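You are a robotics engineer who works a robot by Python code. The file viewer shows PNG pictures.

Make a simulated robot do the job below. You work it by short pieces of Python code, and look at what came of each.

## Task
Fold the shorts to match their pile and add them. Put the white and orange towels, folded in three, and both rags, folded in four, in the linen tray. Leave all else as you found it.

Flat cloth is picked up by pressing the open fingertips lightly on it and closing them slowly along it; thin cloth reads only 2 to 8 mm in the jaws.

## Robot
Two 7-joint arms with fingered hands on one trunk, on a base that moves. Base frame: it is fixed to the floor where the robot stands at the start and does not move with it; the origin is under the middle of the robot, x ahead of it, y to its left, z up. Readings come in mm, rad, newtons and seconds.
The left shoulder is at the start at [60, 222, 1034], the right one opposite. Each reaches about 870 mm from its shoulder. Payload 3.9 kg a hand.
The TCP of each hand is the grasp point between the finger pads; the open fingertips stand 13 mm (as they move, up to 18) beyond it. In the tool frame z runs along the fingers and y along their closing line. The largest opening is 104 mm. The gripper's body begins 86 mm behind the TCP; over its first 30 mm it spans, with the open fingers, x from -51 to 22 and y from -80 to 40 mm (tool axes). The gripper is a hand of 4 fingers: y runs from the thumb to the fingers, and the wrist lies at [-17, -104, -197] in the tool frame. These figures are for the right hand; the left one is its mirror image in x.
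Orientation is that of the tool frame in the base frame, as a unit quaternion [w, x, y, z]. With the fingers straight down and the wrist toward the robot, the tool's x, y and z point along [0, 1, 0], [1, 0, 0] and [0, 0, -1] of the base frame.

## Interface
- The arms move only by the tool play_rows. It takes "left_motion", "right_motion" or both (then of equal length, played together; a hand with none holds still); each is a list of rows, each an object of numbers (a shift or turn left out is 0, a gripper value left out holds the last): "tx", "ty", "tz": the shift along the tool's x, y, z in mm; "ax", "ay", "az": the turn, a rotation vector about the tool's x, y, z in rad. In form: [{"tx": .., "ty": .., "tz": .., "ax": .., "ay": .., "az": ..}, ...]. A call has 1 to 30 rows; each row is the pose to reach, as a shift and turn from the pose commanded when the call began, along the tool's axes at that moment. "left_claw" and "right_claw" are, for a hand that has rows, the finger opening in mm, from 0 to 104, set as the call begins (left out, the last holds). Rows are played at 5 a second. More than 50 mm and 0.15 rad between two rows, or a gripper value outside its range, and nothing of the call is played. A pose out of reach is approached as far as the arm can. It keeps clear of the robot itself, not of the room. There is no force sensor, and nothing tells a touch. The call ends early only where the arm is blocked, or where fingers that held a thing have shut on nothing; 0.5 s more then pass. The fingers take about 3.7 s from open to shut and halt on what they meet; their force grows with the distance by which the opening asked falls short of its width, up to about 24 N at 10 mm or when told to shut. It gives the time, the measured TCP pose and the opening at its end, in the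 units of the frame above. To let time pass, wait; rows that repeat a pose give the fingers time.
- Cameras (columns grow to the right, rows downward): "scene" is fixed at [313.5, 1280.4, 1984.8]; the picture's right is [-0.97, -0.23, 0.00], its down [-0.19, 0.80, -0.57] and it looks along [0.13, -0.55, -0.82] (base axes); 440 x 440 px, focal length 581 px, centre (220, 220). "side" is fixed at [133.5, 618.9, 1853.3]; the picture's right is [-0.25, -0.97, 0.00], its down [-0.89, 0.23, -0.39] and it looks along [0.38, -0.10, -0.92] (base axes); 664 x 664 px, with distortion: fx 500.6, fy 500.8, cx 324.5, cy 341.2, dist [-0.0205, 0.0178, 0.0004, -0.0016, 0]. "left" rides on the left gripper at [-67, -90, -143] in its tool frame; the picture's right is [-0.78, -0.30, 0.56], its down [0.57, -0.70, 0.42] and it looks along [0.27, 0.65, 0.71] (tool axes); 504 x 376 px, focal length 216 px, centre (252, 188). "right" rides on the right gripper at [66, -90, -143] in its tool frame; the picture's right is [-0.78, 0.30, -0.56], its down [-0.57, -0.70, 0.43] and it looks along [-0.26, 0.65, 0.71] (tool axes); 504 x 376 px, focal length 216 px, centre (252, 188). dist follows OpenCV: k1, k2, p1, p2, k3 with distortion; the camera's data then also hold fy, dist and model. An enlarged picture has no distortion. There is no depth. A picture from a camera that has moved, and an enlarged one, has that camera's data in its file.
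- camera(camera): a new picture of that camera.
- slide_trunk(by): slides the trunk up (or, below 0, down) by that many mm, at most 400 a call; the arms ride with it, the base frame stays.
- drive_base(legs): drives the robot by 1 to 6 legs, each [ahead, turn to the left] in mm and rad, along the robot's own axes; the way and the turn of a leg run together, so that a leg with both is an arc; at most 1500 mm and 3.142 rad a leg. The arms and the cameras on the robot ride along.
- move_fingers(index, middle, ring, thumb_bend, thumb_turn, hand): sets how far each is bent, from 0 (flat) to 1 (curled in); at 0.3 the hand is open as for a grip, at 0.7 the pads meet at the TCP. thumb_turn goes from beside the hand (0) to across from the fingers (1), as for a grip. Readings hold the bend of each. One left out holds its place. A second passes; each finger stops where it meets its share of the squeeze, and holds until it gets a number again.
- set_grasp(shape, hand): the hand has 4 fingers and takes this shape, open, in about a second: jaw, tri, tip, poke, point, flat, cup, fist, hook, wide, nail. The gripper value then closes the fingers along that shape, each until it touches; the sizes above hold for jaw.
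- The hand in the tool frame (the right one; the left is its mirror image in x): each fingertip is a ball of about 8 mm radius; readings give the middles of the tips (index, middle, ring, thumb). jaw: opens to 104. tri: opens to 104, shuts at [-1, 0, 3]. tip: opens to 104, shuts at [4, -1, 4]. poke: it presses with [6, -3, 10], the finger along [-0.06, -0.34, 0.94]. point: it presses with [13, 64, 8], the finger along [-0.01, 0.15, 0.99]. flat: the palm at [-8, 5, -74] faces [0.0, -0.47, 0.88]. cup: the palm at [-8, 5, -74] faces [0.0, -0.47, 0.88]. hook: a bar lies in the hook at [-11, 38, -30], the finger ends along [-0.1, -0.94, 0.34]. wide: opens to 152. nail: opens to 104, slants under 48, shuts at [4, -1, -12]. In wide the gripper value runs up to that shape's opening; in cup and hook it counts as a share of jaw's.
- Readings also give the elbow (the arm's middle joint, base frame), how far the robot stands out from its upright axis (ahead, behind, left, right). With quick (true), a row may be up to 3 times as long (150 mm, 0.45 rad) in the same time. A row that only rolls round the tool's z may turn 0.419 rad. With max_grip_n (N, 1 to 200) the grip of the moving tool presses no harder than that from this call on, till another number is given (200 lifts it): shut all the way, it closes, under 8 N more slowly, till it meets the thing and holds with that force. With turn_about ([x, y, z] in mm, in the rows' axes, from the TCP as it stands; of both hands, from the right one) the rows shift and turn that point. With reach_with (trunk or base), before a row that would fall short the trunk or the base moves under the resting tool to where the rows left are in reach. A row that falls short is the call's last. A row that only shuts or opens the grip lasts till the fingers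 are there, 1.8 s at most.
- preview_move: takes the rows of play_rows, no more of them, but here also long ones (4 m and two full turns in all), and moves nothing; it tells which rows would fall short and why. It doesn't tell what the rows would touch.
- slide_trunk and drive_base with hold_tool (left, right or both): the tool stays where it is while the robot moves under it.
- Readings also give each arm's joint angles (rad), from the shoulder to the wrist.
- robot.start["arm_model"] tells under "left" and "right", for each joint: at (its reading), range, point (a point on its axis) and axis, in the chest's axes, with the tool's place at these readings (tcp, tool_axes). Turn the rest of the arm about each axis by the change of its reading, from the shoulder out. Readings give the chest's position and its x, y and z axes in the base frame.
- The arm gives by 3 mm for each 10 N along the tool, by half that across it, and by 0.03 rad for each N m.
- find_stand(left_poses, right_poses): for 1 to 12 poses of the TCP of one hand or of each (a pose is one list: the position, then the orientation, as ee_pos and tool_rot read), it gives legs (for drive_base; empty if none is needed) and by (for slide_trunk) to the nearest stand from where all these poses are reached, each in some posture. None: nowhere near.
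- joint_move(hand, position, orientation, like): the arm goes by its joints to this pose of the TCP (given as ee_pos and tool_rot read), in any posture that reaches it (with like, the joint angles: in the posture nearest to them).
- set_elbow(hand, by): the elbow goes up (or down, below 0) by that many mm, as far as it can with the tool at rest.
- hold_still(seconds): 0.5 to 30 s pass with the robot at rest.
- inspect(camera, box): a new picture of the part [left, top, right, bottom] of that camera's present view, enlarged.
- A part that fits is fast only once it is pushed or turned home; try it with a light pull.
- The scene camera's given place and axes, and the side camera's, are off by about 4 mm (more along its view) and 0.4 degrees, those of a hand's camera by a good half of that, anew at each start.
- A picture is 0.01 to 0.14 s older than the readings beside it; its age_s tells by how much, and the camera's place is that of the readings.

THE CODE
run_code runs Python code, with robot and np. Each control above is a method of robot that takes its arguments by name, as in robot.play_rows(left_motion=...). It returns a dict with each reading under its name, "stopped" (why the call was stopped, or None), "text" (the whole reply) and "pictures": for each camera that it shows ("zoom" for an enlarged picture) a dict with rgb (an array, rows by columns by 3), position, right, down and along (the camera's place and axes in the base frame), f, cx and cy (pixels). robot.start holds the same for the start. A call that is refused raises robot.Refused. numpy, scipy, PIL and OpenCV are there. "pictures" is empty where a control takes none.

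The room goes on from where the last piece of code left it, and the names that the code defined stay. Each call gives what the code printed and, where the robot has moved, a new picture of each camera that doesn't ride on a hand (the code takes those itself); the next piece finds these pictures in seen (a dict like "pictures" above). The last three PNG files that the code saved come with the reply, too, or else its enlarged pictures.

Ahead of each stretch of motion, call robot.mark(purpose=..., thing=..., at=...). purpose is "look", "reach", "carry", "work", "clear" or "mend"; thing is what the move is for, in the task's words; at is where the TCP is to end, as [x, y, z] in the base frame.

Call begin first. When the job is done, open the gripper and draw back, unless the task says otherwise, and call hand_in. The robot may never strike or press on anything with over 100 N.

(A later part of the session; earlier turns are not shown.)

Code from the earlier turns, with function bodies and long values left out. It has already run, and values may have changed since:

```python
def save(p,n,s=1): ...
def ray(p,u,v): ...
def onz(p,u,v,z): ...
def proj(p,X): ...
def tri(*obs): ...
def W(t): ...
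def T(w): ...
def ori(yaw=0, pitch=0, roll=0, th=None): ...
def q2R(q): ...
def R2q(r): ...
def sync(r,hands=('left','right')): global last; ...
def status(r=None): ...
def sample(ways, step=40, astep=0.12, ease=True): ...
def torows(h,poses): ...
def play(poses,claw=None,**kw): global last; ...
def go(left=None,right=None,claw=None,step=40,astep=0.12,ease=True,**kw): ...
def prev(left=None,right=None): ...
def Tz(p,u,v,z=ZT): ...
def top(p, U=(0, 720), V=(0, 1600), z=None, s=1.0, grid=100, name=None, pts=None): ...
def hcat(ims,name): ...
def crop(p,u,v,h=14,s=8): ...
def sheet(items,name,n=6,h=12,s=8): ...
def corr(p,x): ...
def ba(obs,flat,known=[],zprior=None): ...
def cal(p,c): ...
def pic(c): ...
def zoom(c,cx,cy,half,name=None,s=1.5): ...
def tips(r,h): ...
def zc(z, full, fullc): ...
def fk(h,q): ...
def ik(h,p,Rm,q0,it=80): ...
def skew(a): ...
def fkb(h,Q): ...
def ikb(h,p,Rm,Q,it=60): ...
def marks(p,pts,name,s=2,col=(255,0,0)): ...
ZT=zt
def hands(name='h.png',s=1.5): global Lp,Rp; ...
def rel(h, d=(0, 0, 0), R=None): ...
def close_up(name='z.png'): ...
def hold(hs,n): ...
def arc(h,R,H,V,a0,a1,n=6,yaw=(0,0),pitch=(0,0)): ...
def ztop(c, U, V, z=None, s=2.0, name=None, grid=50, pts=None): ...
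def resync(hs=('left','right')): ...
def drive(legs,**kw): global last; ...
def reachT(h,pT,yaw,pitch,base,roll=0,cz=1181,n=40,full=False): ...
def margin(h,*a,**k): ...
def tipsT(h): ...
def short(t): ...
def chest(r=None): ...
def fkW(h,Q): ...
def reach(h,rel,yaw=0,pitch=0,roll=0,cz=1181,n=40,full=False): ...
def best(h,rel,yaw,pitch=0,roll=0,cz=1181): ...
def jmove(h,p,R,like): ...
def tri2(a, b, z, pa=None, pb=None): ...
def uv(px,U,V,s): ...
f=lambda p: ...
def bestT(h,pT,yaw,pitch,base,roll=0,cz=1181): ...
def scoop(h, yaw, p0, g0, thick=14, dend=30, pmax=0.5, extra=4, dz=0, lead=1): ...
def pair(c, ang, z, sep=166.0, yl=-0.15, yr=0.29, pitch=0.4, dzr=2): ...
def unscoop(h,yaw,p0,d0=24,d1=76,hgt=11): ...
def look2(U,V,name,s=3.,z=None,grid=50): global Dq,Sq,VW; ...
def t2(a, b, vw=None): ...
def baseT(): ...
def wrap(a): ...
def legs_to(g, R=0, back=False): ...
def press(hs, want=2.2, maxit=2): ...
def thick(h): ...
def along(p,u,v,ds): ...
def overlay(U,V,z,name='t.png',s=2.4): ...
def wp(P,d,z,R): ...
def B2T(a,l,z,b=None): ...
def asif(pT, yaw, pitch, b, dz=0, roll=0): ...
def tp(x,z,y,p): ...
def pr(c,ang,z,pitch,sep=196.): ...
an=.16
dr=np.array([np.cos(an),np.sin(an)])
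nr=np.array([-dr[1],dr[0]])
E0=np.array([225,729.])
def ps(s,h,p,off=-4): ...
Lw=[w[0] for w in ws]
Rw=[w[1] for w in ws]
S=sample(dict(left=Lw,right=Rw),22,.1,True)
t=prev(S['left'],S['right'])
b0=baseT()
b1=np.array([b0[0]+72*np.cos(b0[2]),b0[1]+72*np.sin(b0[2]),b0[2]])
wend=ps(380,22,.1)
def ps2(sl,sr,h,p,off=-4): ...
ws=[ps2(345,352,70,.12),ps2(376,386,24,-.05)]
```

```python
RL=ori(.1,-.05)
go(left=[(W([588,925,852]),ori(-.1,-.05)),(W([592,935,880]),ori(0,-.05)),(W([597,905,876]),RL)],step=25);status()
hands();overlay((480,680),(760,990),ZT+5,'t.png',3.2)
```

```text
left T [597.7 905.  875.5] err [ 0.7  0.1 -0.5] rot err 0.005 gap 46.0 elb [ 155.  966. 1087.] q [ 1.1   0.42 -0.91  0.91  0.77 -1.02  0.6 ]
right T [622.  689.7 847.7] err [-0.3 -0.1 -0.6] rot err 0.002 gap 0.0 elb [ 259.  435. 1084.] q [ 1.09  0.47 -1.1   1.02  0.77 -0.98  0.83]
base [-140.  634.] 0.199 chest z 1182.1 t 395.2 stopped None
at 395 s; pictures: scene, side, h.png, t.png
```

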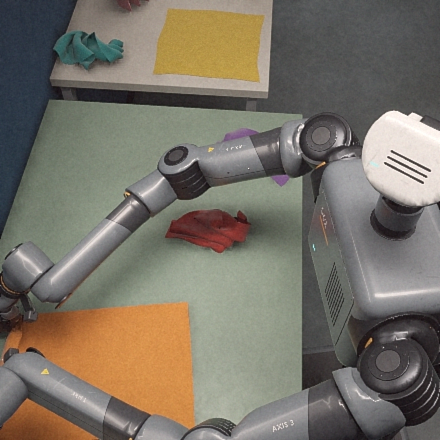

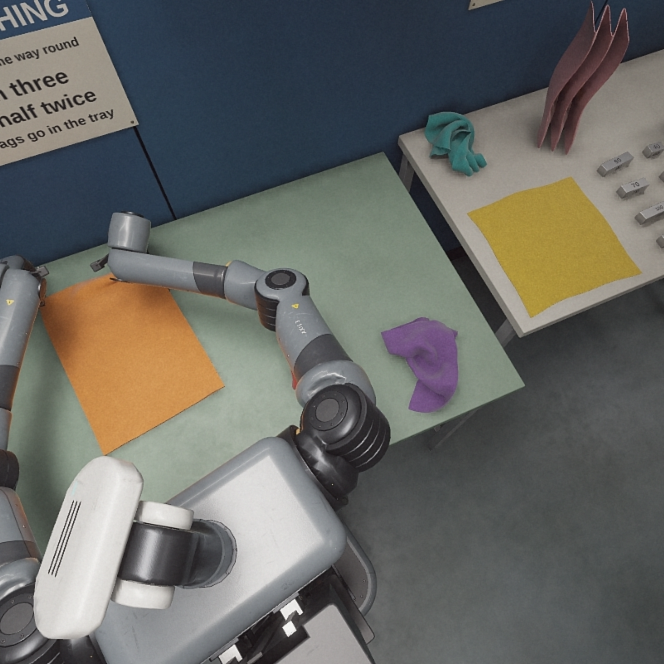

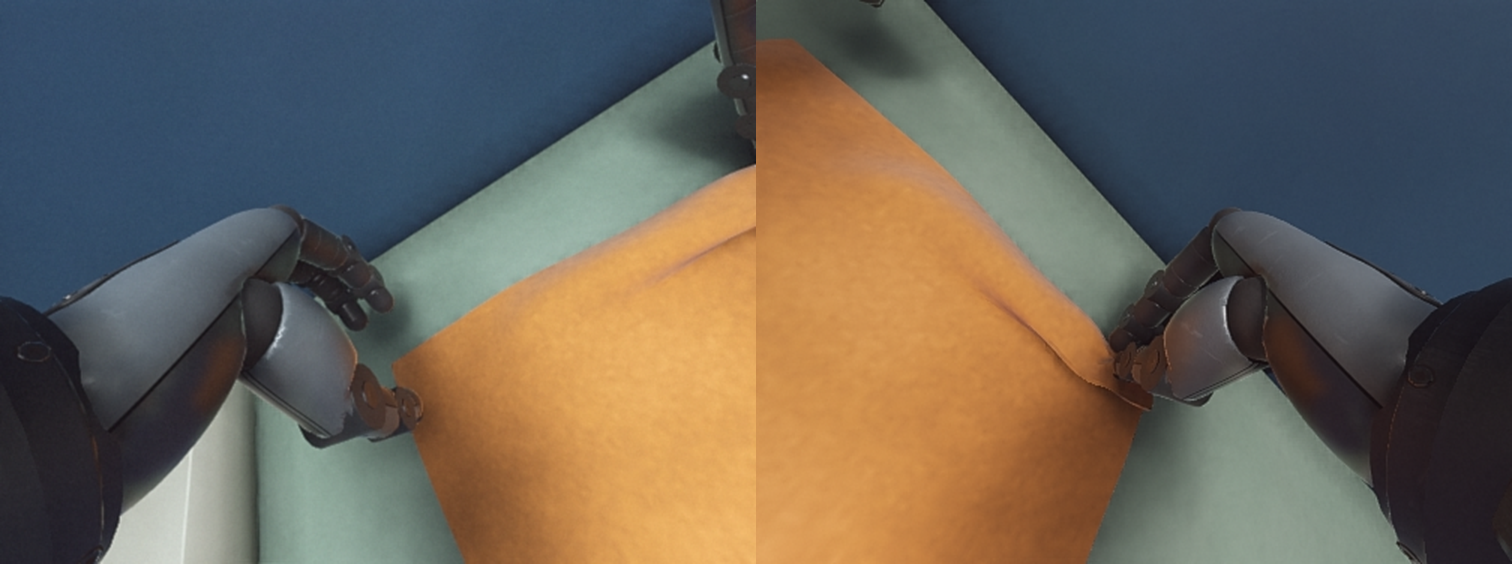

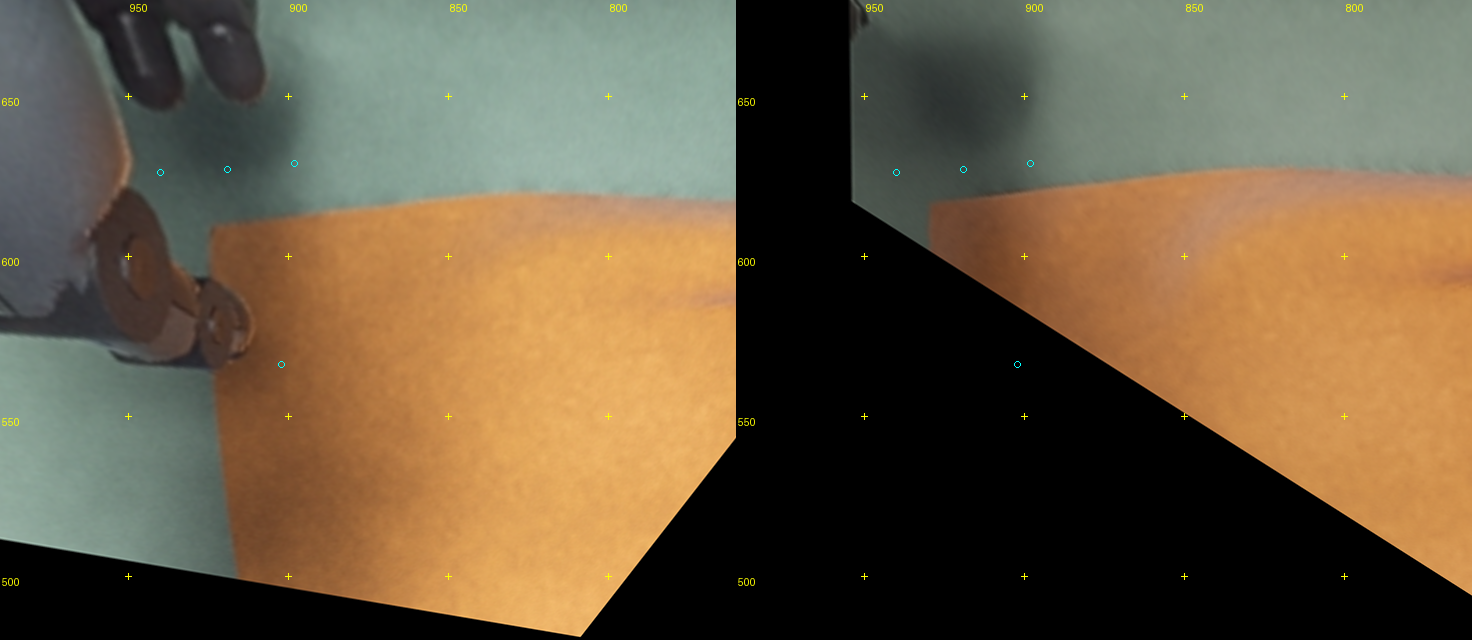

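```python
robot.mark(purpose='reach',thing='orange towel',at=[float(a) for a in W([590,897,831])])
RL=ori(.12,-.045)
go(left=[(W([591,897,847]),RL),(W([591,897,830]),RL)],step=20);press(('left',))
play(hold(['left'],10),dict(left=0));status();print(thick('left'),thick('right'))
hands();close_up();look2((170,670),(560,980),'l.png',1.7,ZT+4)
```

```text
give {'left': np.float64(2.1)} z {'left': 828.4}
left T [591.6 896.4 829. ] err [ 0.7 -0.5  2.7] rot err 0.003 gap 0.0 elb [ 151.  957. 1070.] q [ 1.06  0.38 -0.97  0.86  0.73 -0.92  0.66]
right T [621.6 689.3 848.3] err [-0.7 -0.6  0. ] rot err 0.004 gap 0.0 elb [ 259.  435. 1084.] q [ 1.09  0.47 -1.1   1.02  0.77 -0.98  0.83]
base [-140.  634.] 0.199 chest z 1181.9 t 400.8 stopped None
[5.2 4.9] [-0.3  3.1]
at 401 s; pictures: scene, side, h.png, z.png, l.png
```

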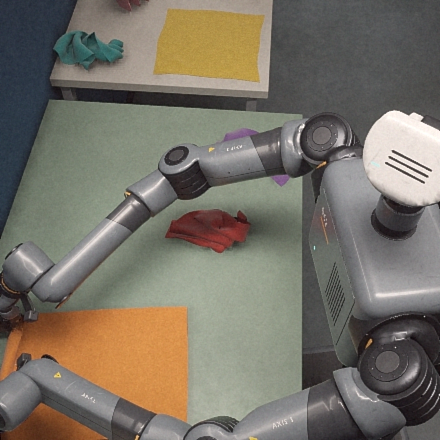

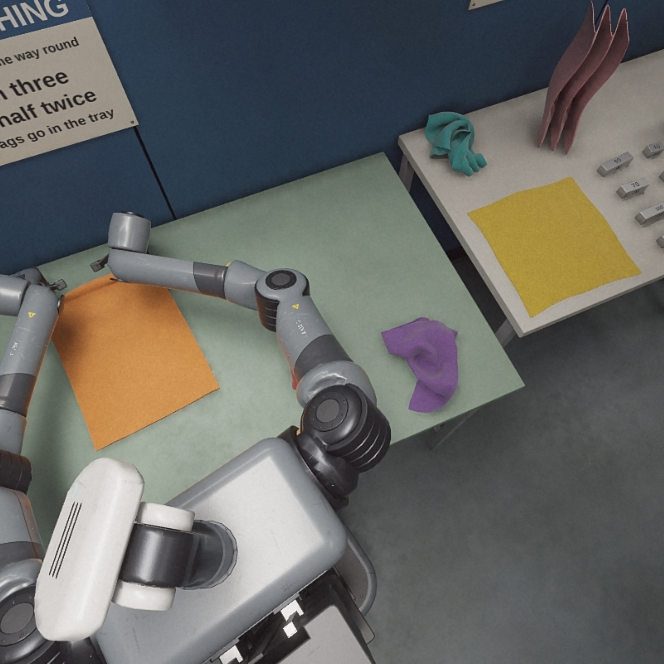

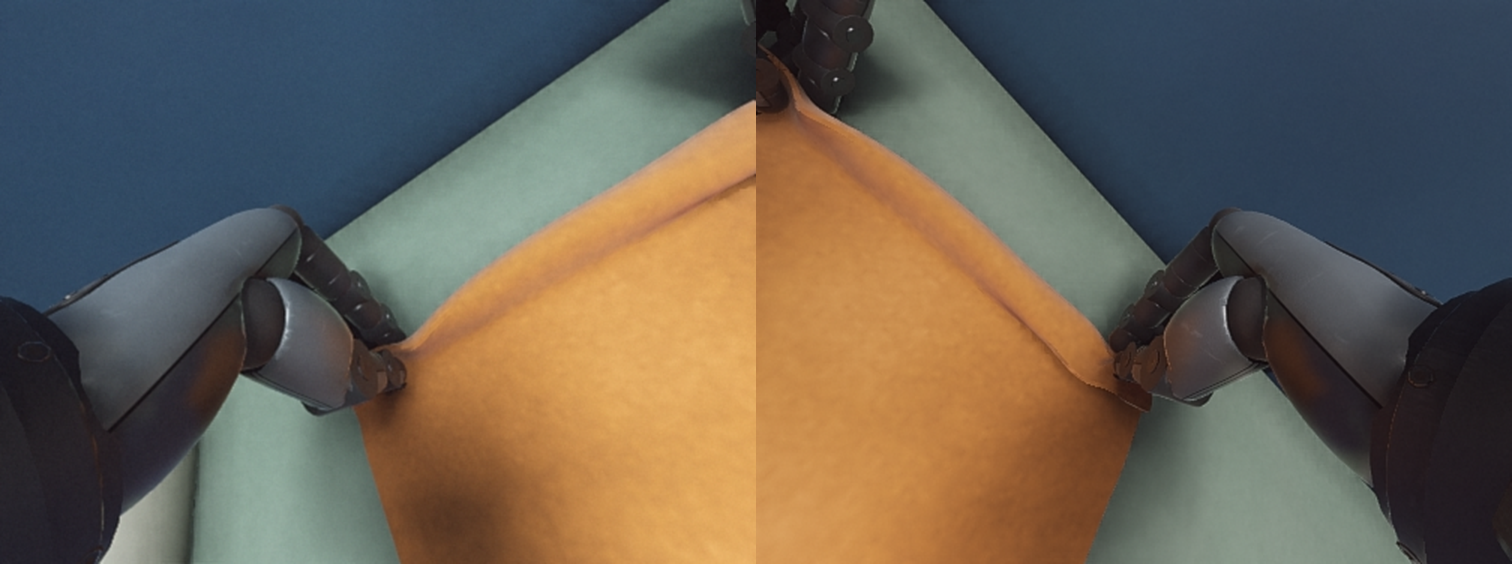

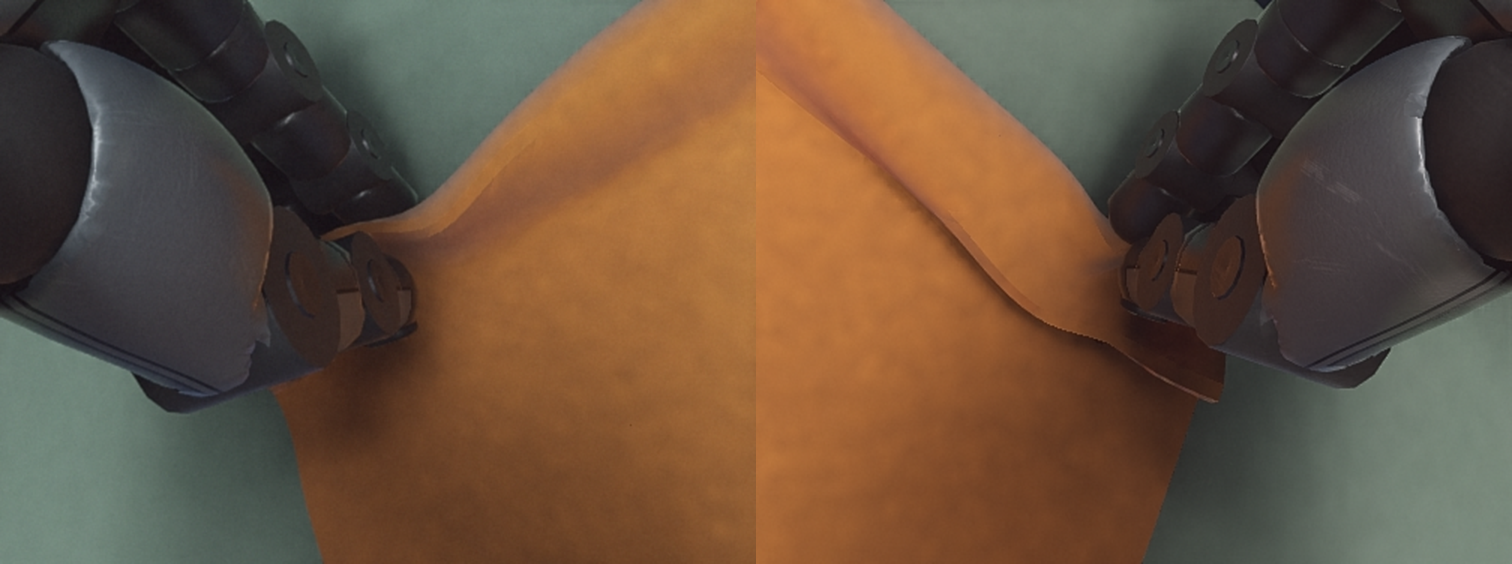

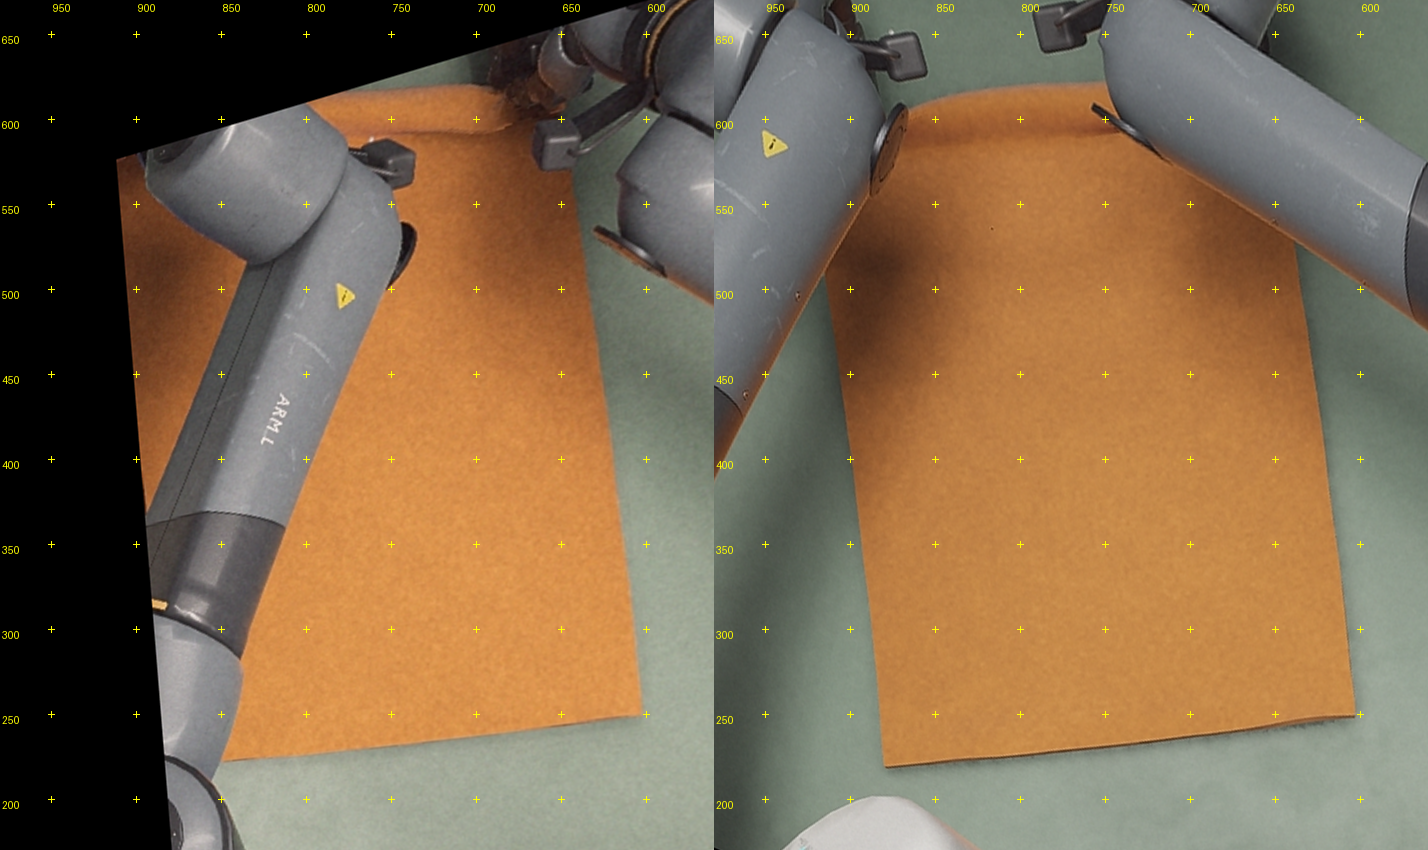

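```python
an=.108;dr=np.array([np.cos(an),np.sin(an)]);nr=np.array([-dr[1],dr[0]]);E0=np.array([233,741.5])
def pt(s,l,h,y,p,r=0): return (W([*(E0+dr*s+nr*l),ZT+h]),ori(y,p,r))
Lw=[pt(366,115,30,.12,0),pt(284,114,100,.1,.18),pt(232,114,72,.08,.3),pt(191,114,34,.06,.4)]
Rw=[pt(376,-94,44,.24,0),pt(284,-94,116,.22,.18),pt(226,-94,80,.2,.3),pt(177,-94,38,.19,.4)]
S=sample(dict(left=Lw,right=Rw),22,.1,True);t=prev(S['left'],S['right']);print(len(S['right']),short(t))
if t.startswith('every'):
    robot.mark(purpose='work',thing='orange towel',at=[float(a) for a in Rw[-1][0]])
    play(S);status();print(thick('left'),thick('right'))
    hands();look2((180,560),(560,960),'l.png',1.9,ZT+6);overlay((180,560),(560,960),ZT+8,'t.png',1.9)
```

```text
14 every row is in reach
left T [410.9 875.7 855.7] err [ 0.3  0.3 -0.6] rot err 0.004 gap 0.0 elb [ -45. 1081.  994.] q [ 0.34  0.84 -0.88  1.98 -0.18 -0.91  1.22]
right T [420.4 667.6 859.9] err [ 1.2  0.7 -0.4] rot err 0.007 gap 0.0 elb [ 171.  284. 1022.] q [ 0.59  0.86 -1.22  2.04 -0.23 -1.25  1.57]
base [-140.  634.] 0.199 chest z 1182.4 t 404.6 stopped None
[4.1 4.9] [-0.9  2. ]
at 405 s; pictures: scene, side, h.png, l.png, t.png
```

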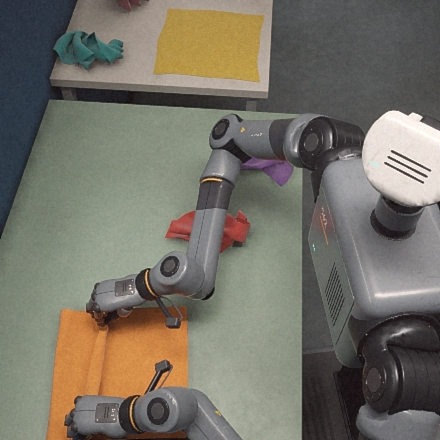

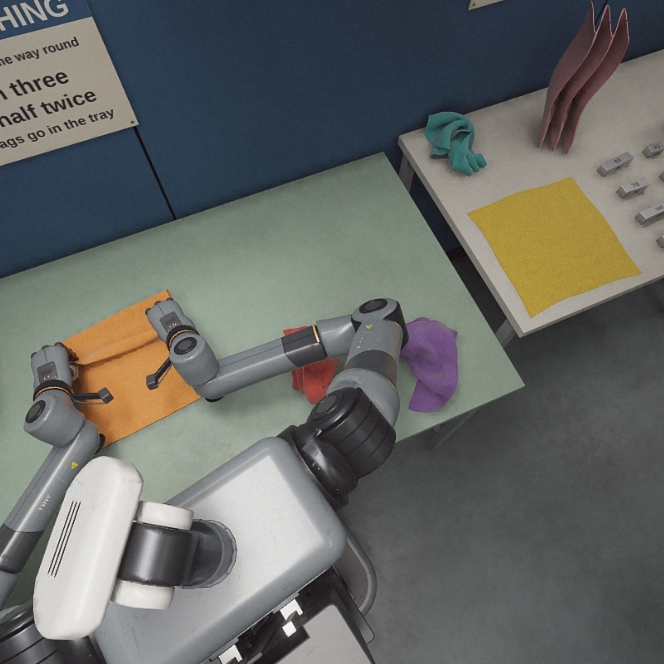

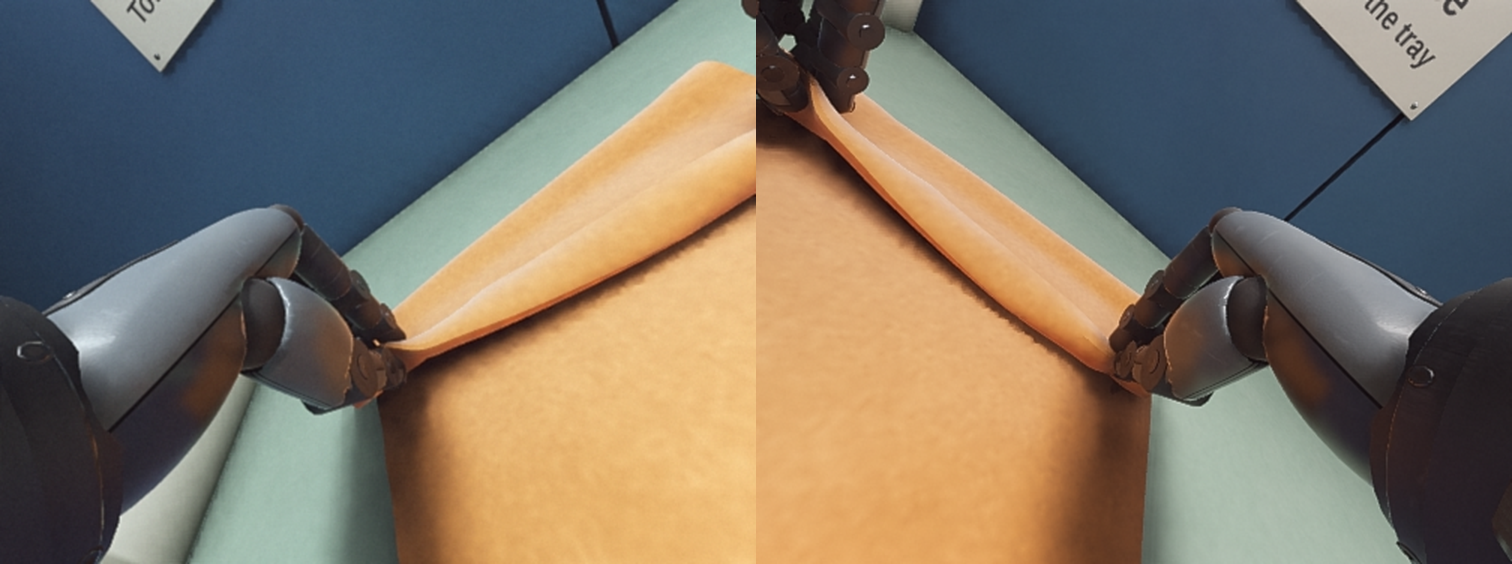

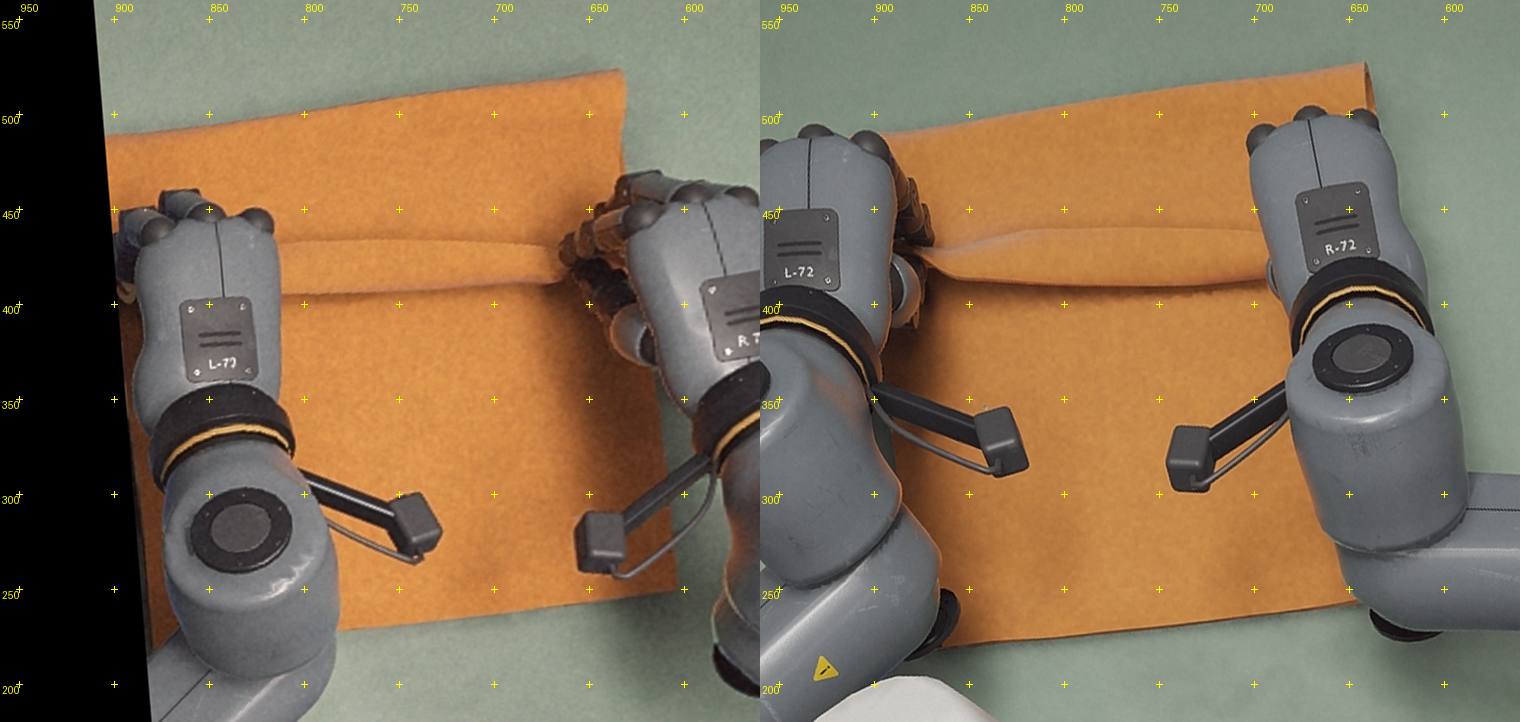

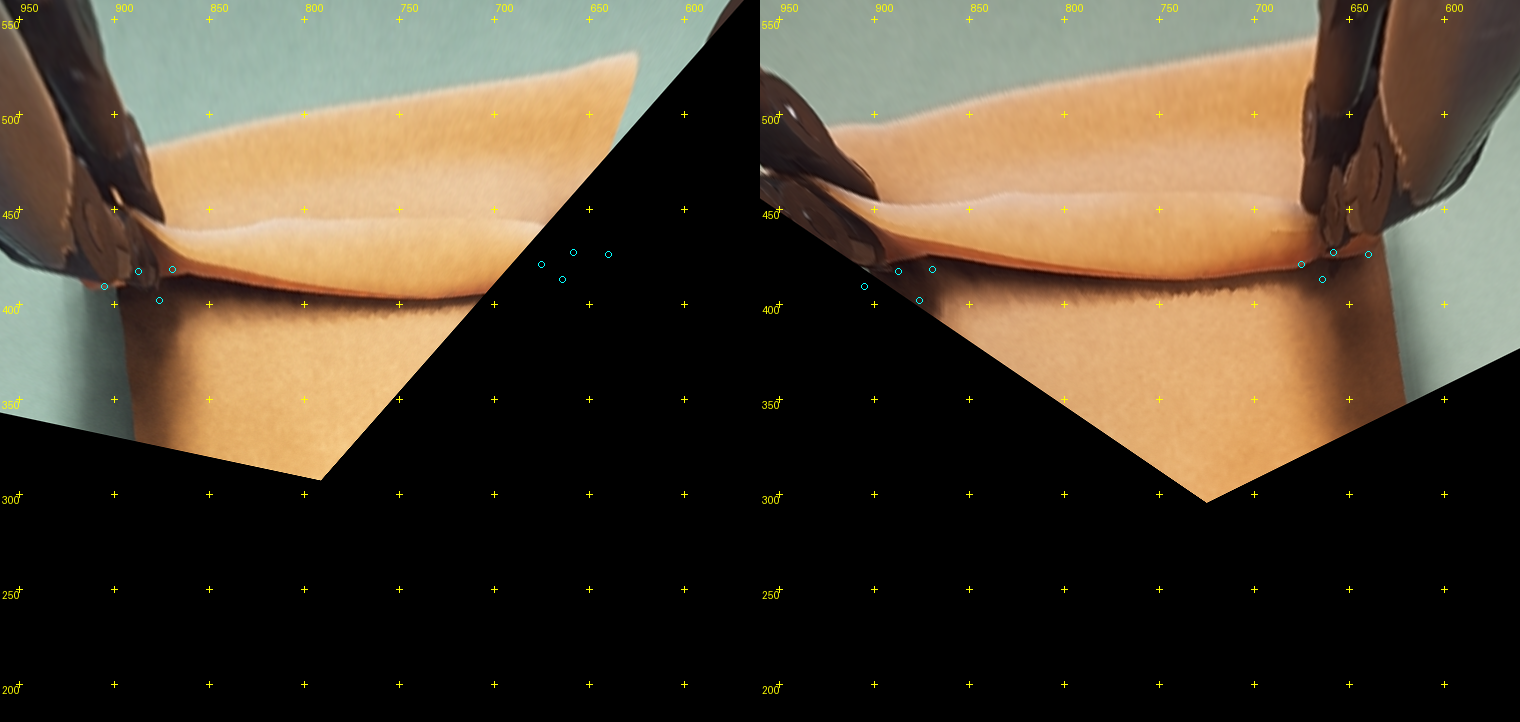

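```python
robot.mark(purpose='clear',thing='orange towel',at=[float(a) for a in pt(125,-94,60,.19,.3)[0]])
play({'left':[pt(191-1.5*i,114,34,.06,.4) for i in range(1,8)],'right':[pt(177-1.5*i,-94,38,.19,.4) for i in range(1,8)]},dict(left=46,right=46))
Lw=[pt(140,114,38,.06,.33),pt(110,114,68,.07,.2),pt(21,112,55,an,.045)]
Rw=[pt(130,-94,41,.19,.33),pt(104,-98,70,.16,.2),pt(21,-112,57,an,.045)]
S=sample(dict(left=Lw,right=Rw),25,.1,True);t=prev(S['left'],S['right']);print(len(S['right']),short(t))
if t.startswith('every'):
    robot.mark(purpose='reach',thing='orange towel',at=[float(a) for a in pt(21,-112,13,an,.045)[0]])
    play(S);status()
    hands();look2((180,560),(560,960),'l.png',1.9,ZT+6);overlay((180,560),(560,960),ZT+4,'t.png',1.9)
```

```text
9 every row is in reach
left T [242.6 855.2 876.7] err [ 0.8  0.2 -0.6] rot err 0.003 gap 46.0 elb [-124. 1086.  988.] q [ 0.05  0.9  -0.75  2.51  0.07 -1.42  1.03]
right T [267.8 633.6 878.6] err [ 1.6  1.5 -0.7] rot err 0.006 gap 46.0 elb [ 142.  261. 1016.] q [ 0.47  0.91 -1.2   2.5   0.04 -1.68  1.54]
base [-140.  634.] 0.199 chest z 1182.5 t 408.9 stopped None
at 409 s; pictures: scene, side, h.png, l.png, t.png
```

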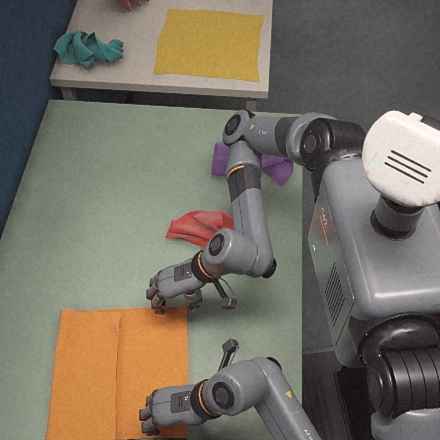

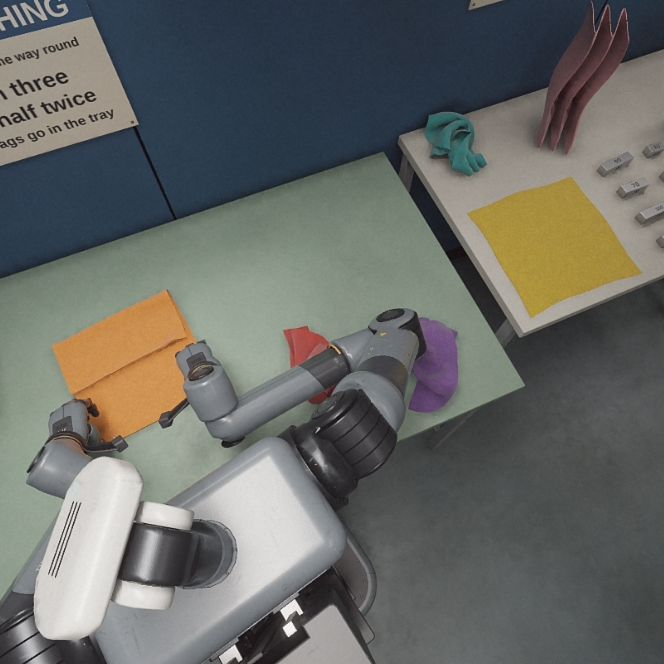

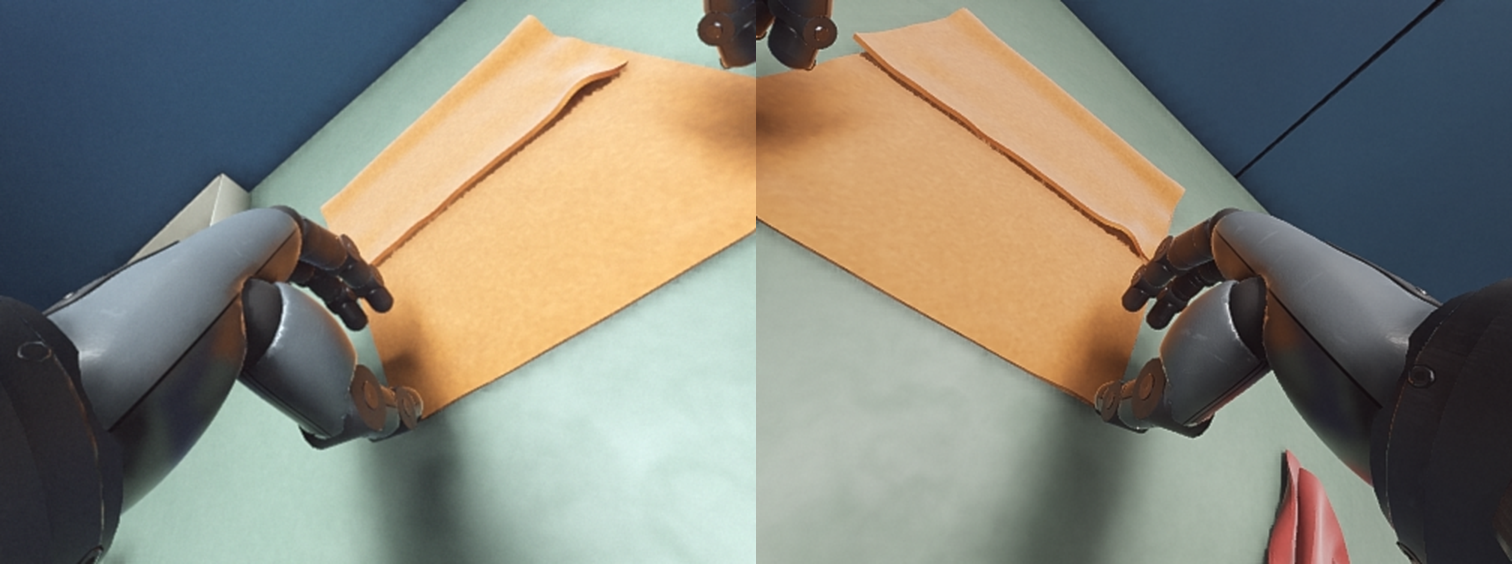

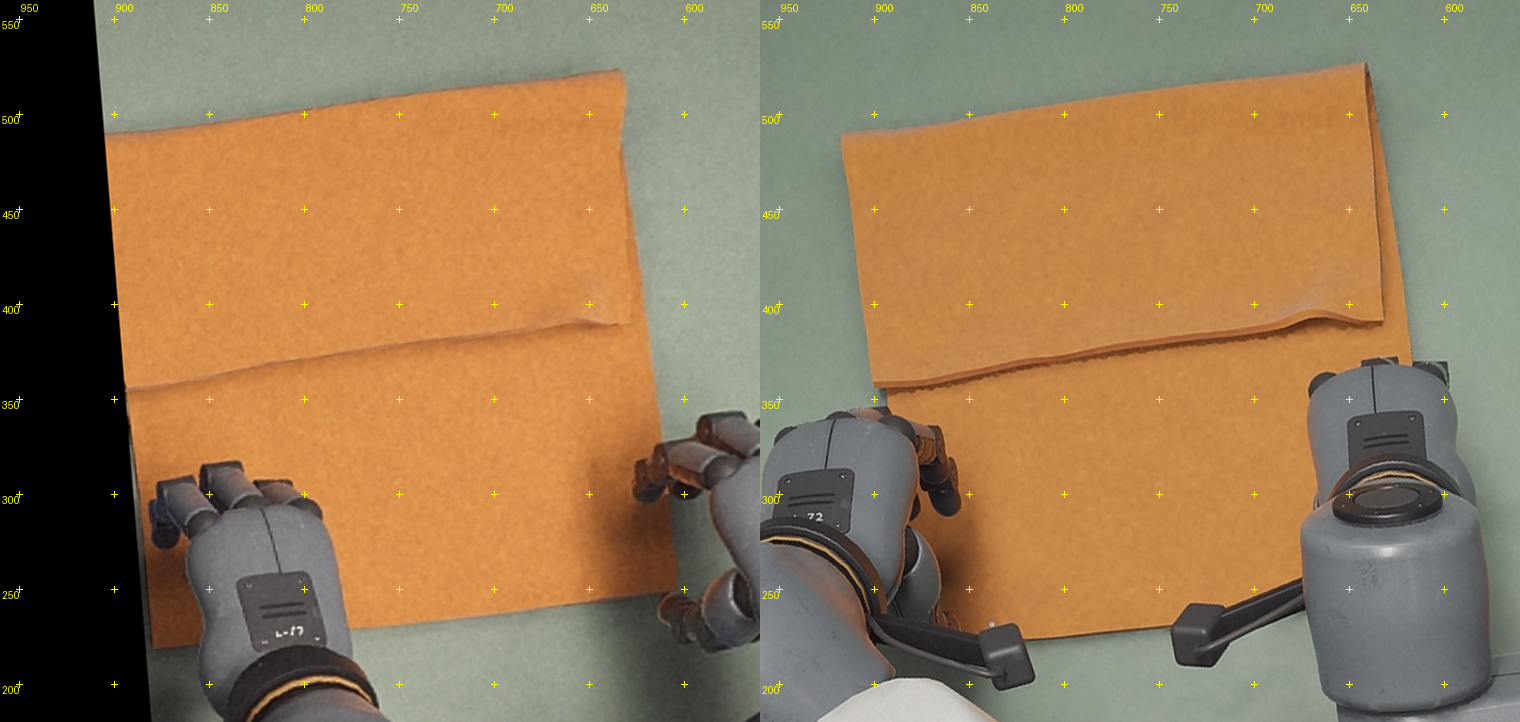

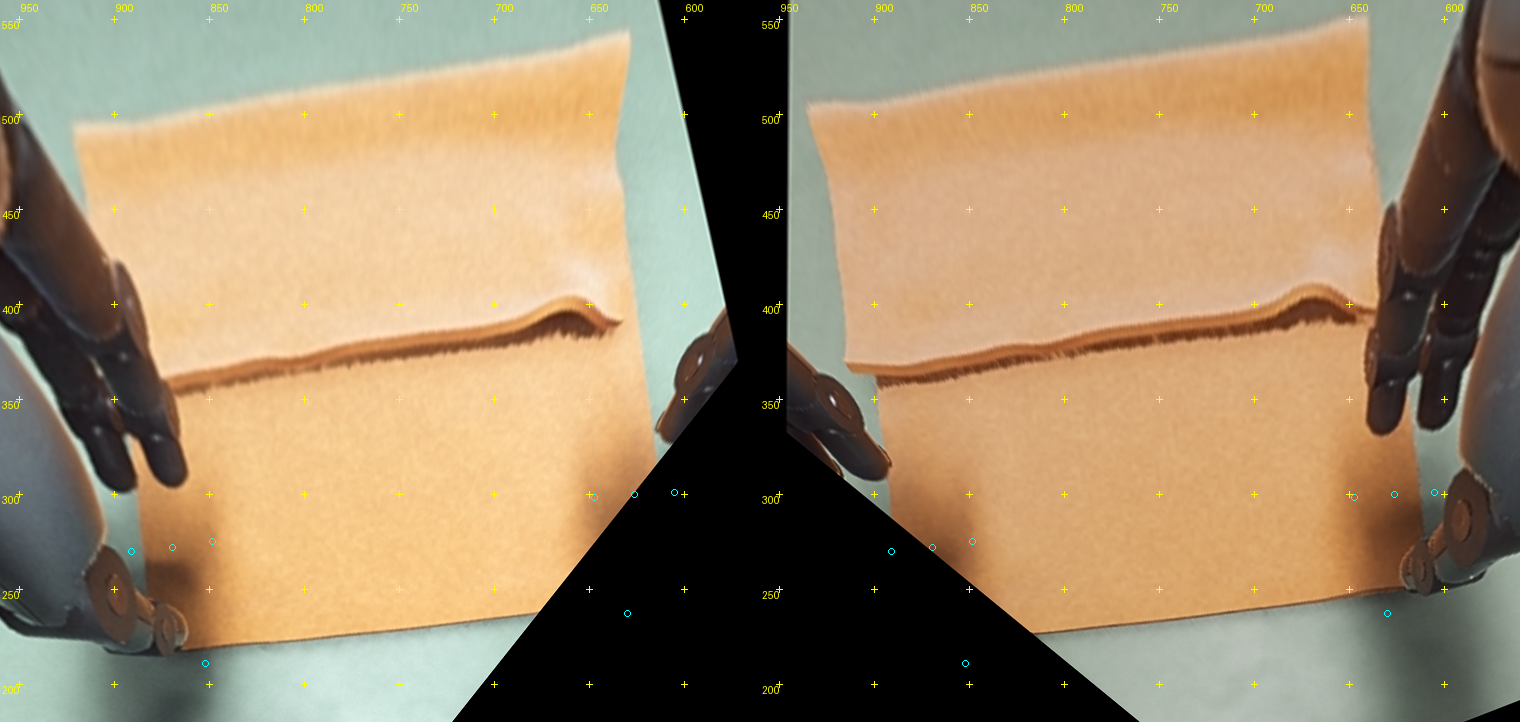

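```python
go(left=[pt(19,112,26,an,.045),pt(19,112,8,an,.045)],right=[pt(21,-111,28,an,.045),pt(21,-111,12,an,.045)],step=20);press(('left','right'))
play(hold(['left','right'],10),dict(left=0,right=0));status();print(thick('left'),thick('right'))
hands();close_up();look2((180,560),(560,960),'l.png',1.9,ZT+6)
```

```text
give {'left': np.float64(2.2), 'right': np.float64(2.1)} z {'left': 832.5, 'right': 835.1}
left T [240.7 854.8 833.6] err [ 0.9 -0.   3.3] rot err 0.010 gap 0.0 elb [-139. 1079.  983.] q [-0.01  0.89 -0.81  2.41 -0.03 -1.29  1.05]
right T [267.4 635.6 836.4] err [1.2 2.4 3.4] rot err 0.009 gap 0.0 elb [ 129.  260. 1006.] q [ 0.42  0.9  -1.26  2.4  -0.06 -1.58  1.57]
base [-140.  634.] 0.199 chest z 1182.4 t 414.7 stopped None
[2.6 6.4] [5.6 6.7]
at 415 s; pictures: scene, side, h.png, z.png, l.png
```

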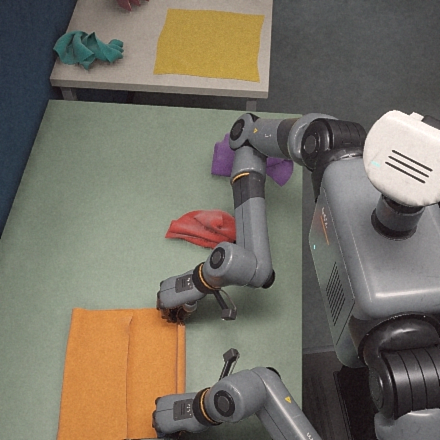

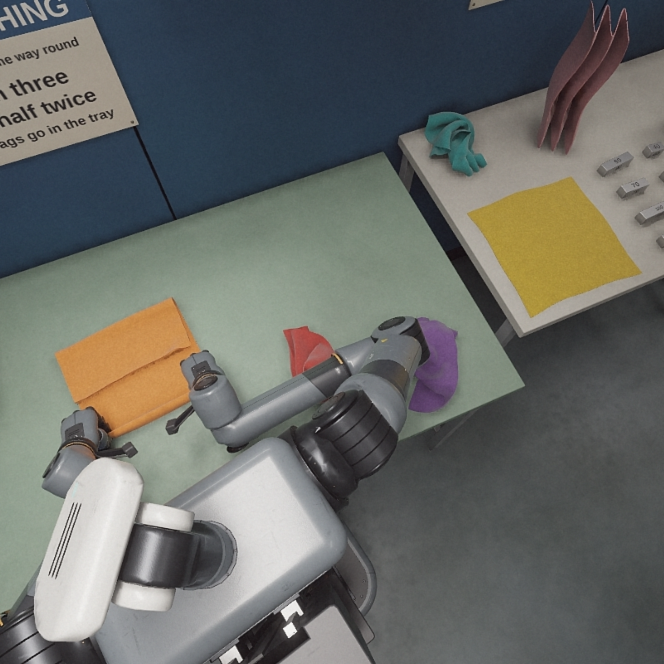

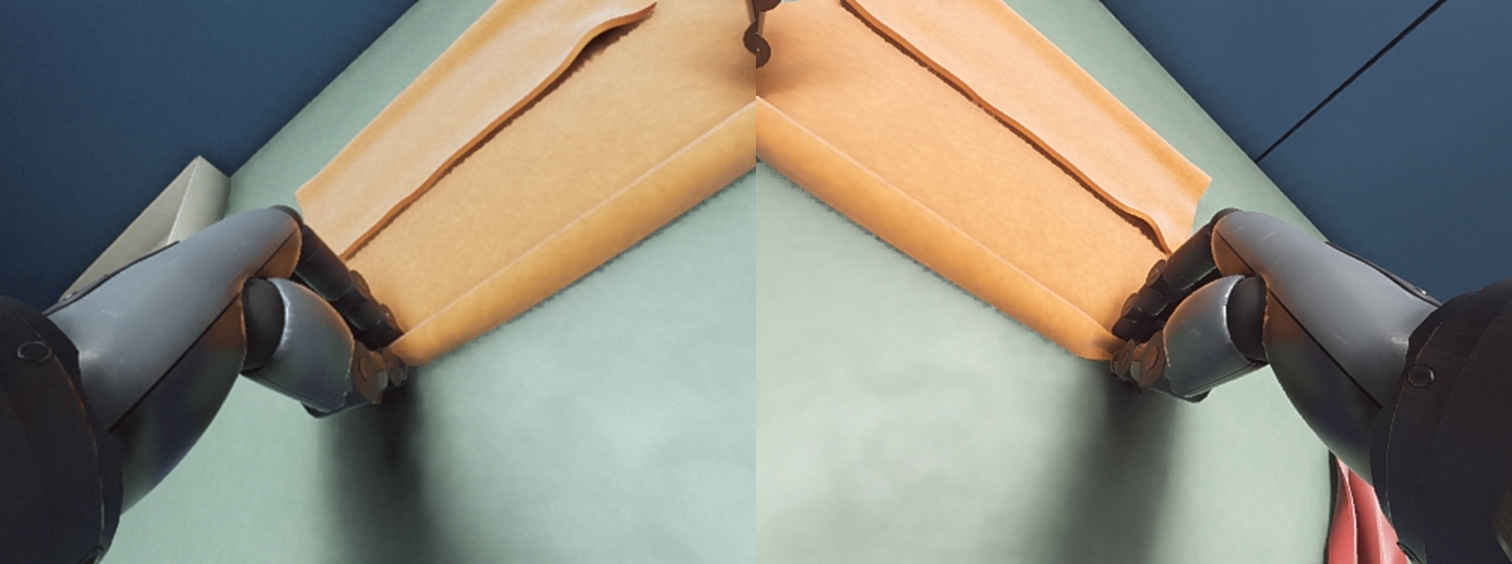

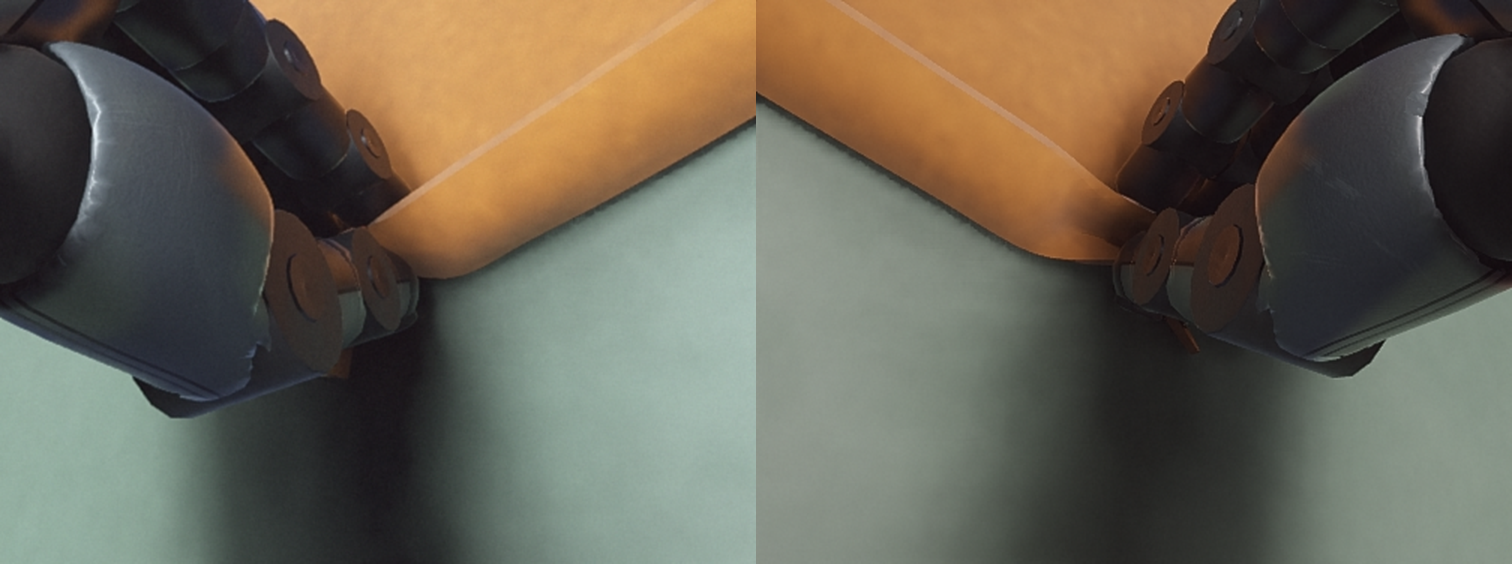

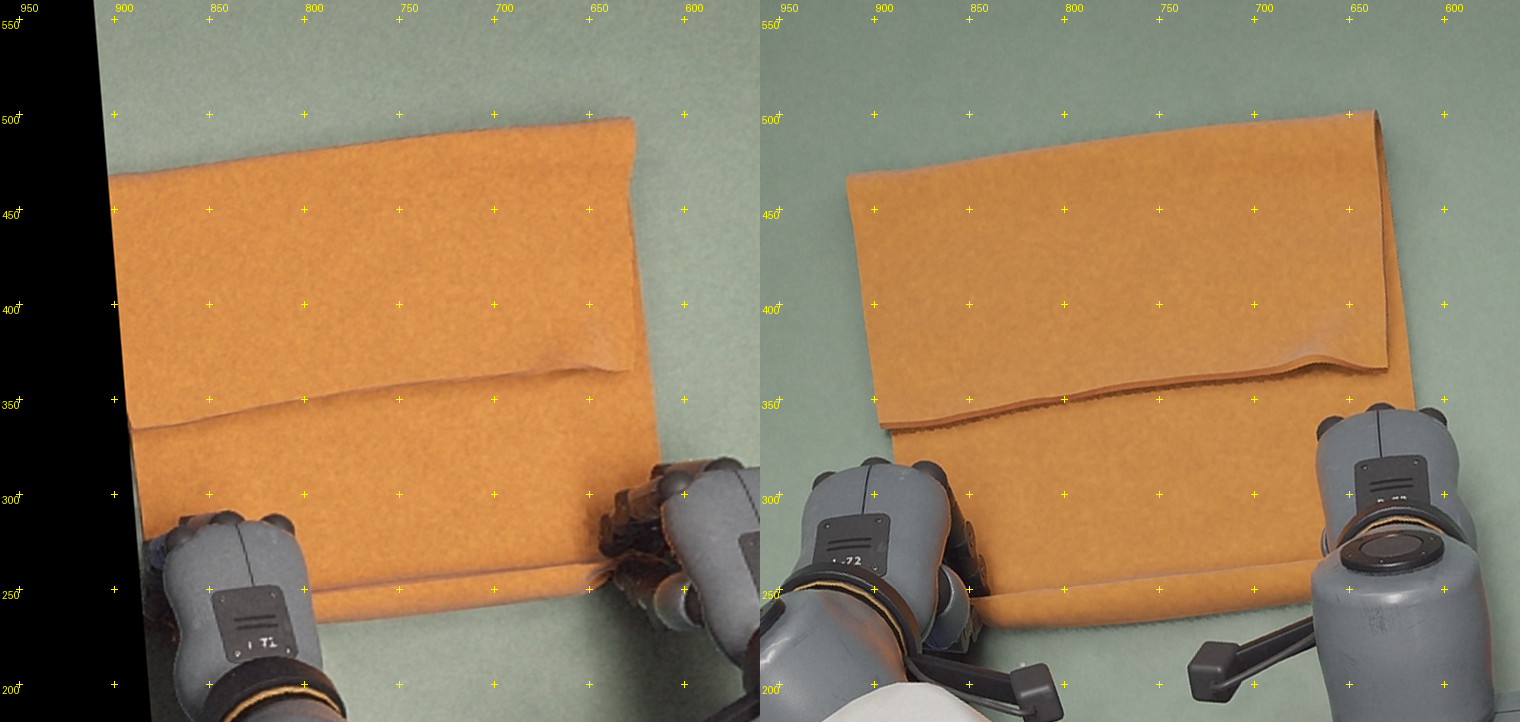

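```python
Lw=[pt(27,112,30,an,0),pt(110,112,96,an,-.12),pt(162,112,74,an,-.25),pt(202,112,38,an,-.35)]
Rw=[pt(29,-111,33,an,0),pt(111,-111,99,an,-.12),pt(163,-111,77,an,-.25),pt(203,-111,41,an,-.35)]
S=sample(dict(left=Lw,right=Rw),24,.1,True);t=prev(S['left'],S['right']);print(len(S['right']),short(t))
if t.startswith('every'):
    robot.mark(purpose='work',thing='orange towel',at=[float(a) for a in Rw[-1][0]])
    play(S);status();print(thick('left'),thick('right'))
    hands();look2((280,560),(560,960),'l.png',1.9,ZT+12);overlay((280,560),(560,960),ZT+14,'t.png',1.9)
```

```text
12 every row is in reach
left T [422.6 874.8 859.3] err [ 0.8  0.3 -1. ] rot err 0.006 gap 0.0 elb [  73. 1024. 1014.] q [ 0.71  0.57 -0.7   1.64  0.7  -1.56  0.73]
right T [448.2 653.8 862.5] err [ 1.3  1.  -0.8] rot err 0.004 gap 0.0 elb [ 223.  345. 1046.] q [ 0.81  0.69 -0.9   1.74  0.8  -1.54  1.1 ]
base [-140.  634.] 0.199 chest z 1182.4 t 417.7 stopped None
[1.6 4.8] [4.7 5.7]
at 418 s; pictures: scene, side, h.png, l.png, t.png
```

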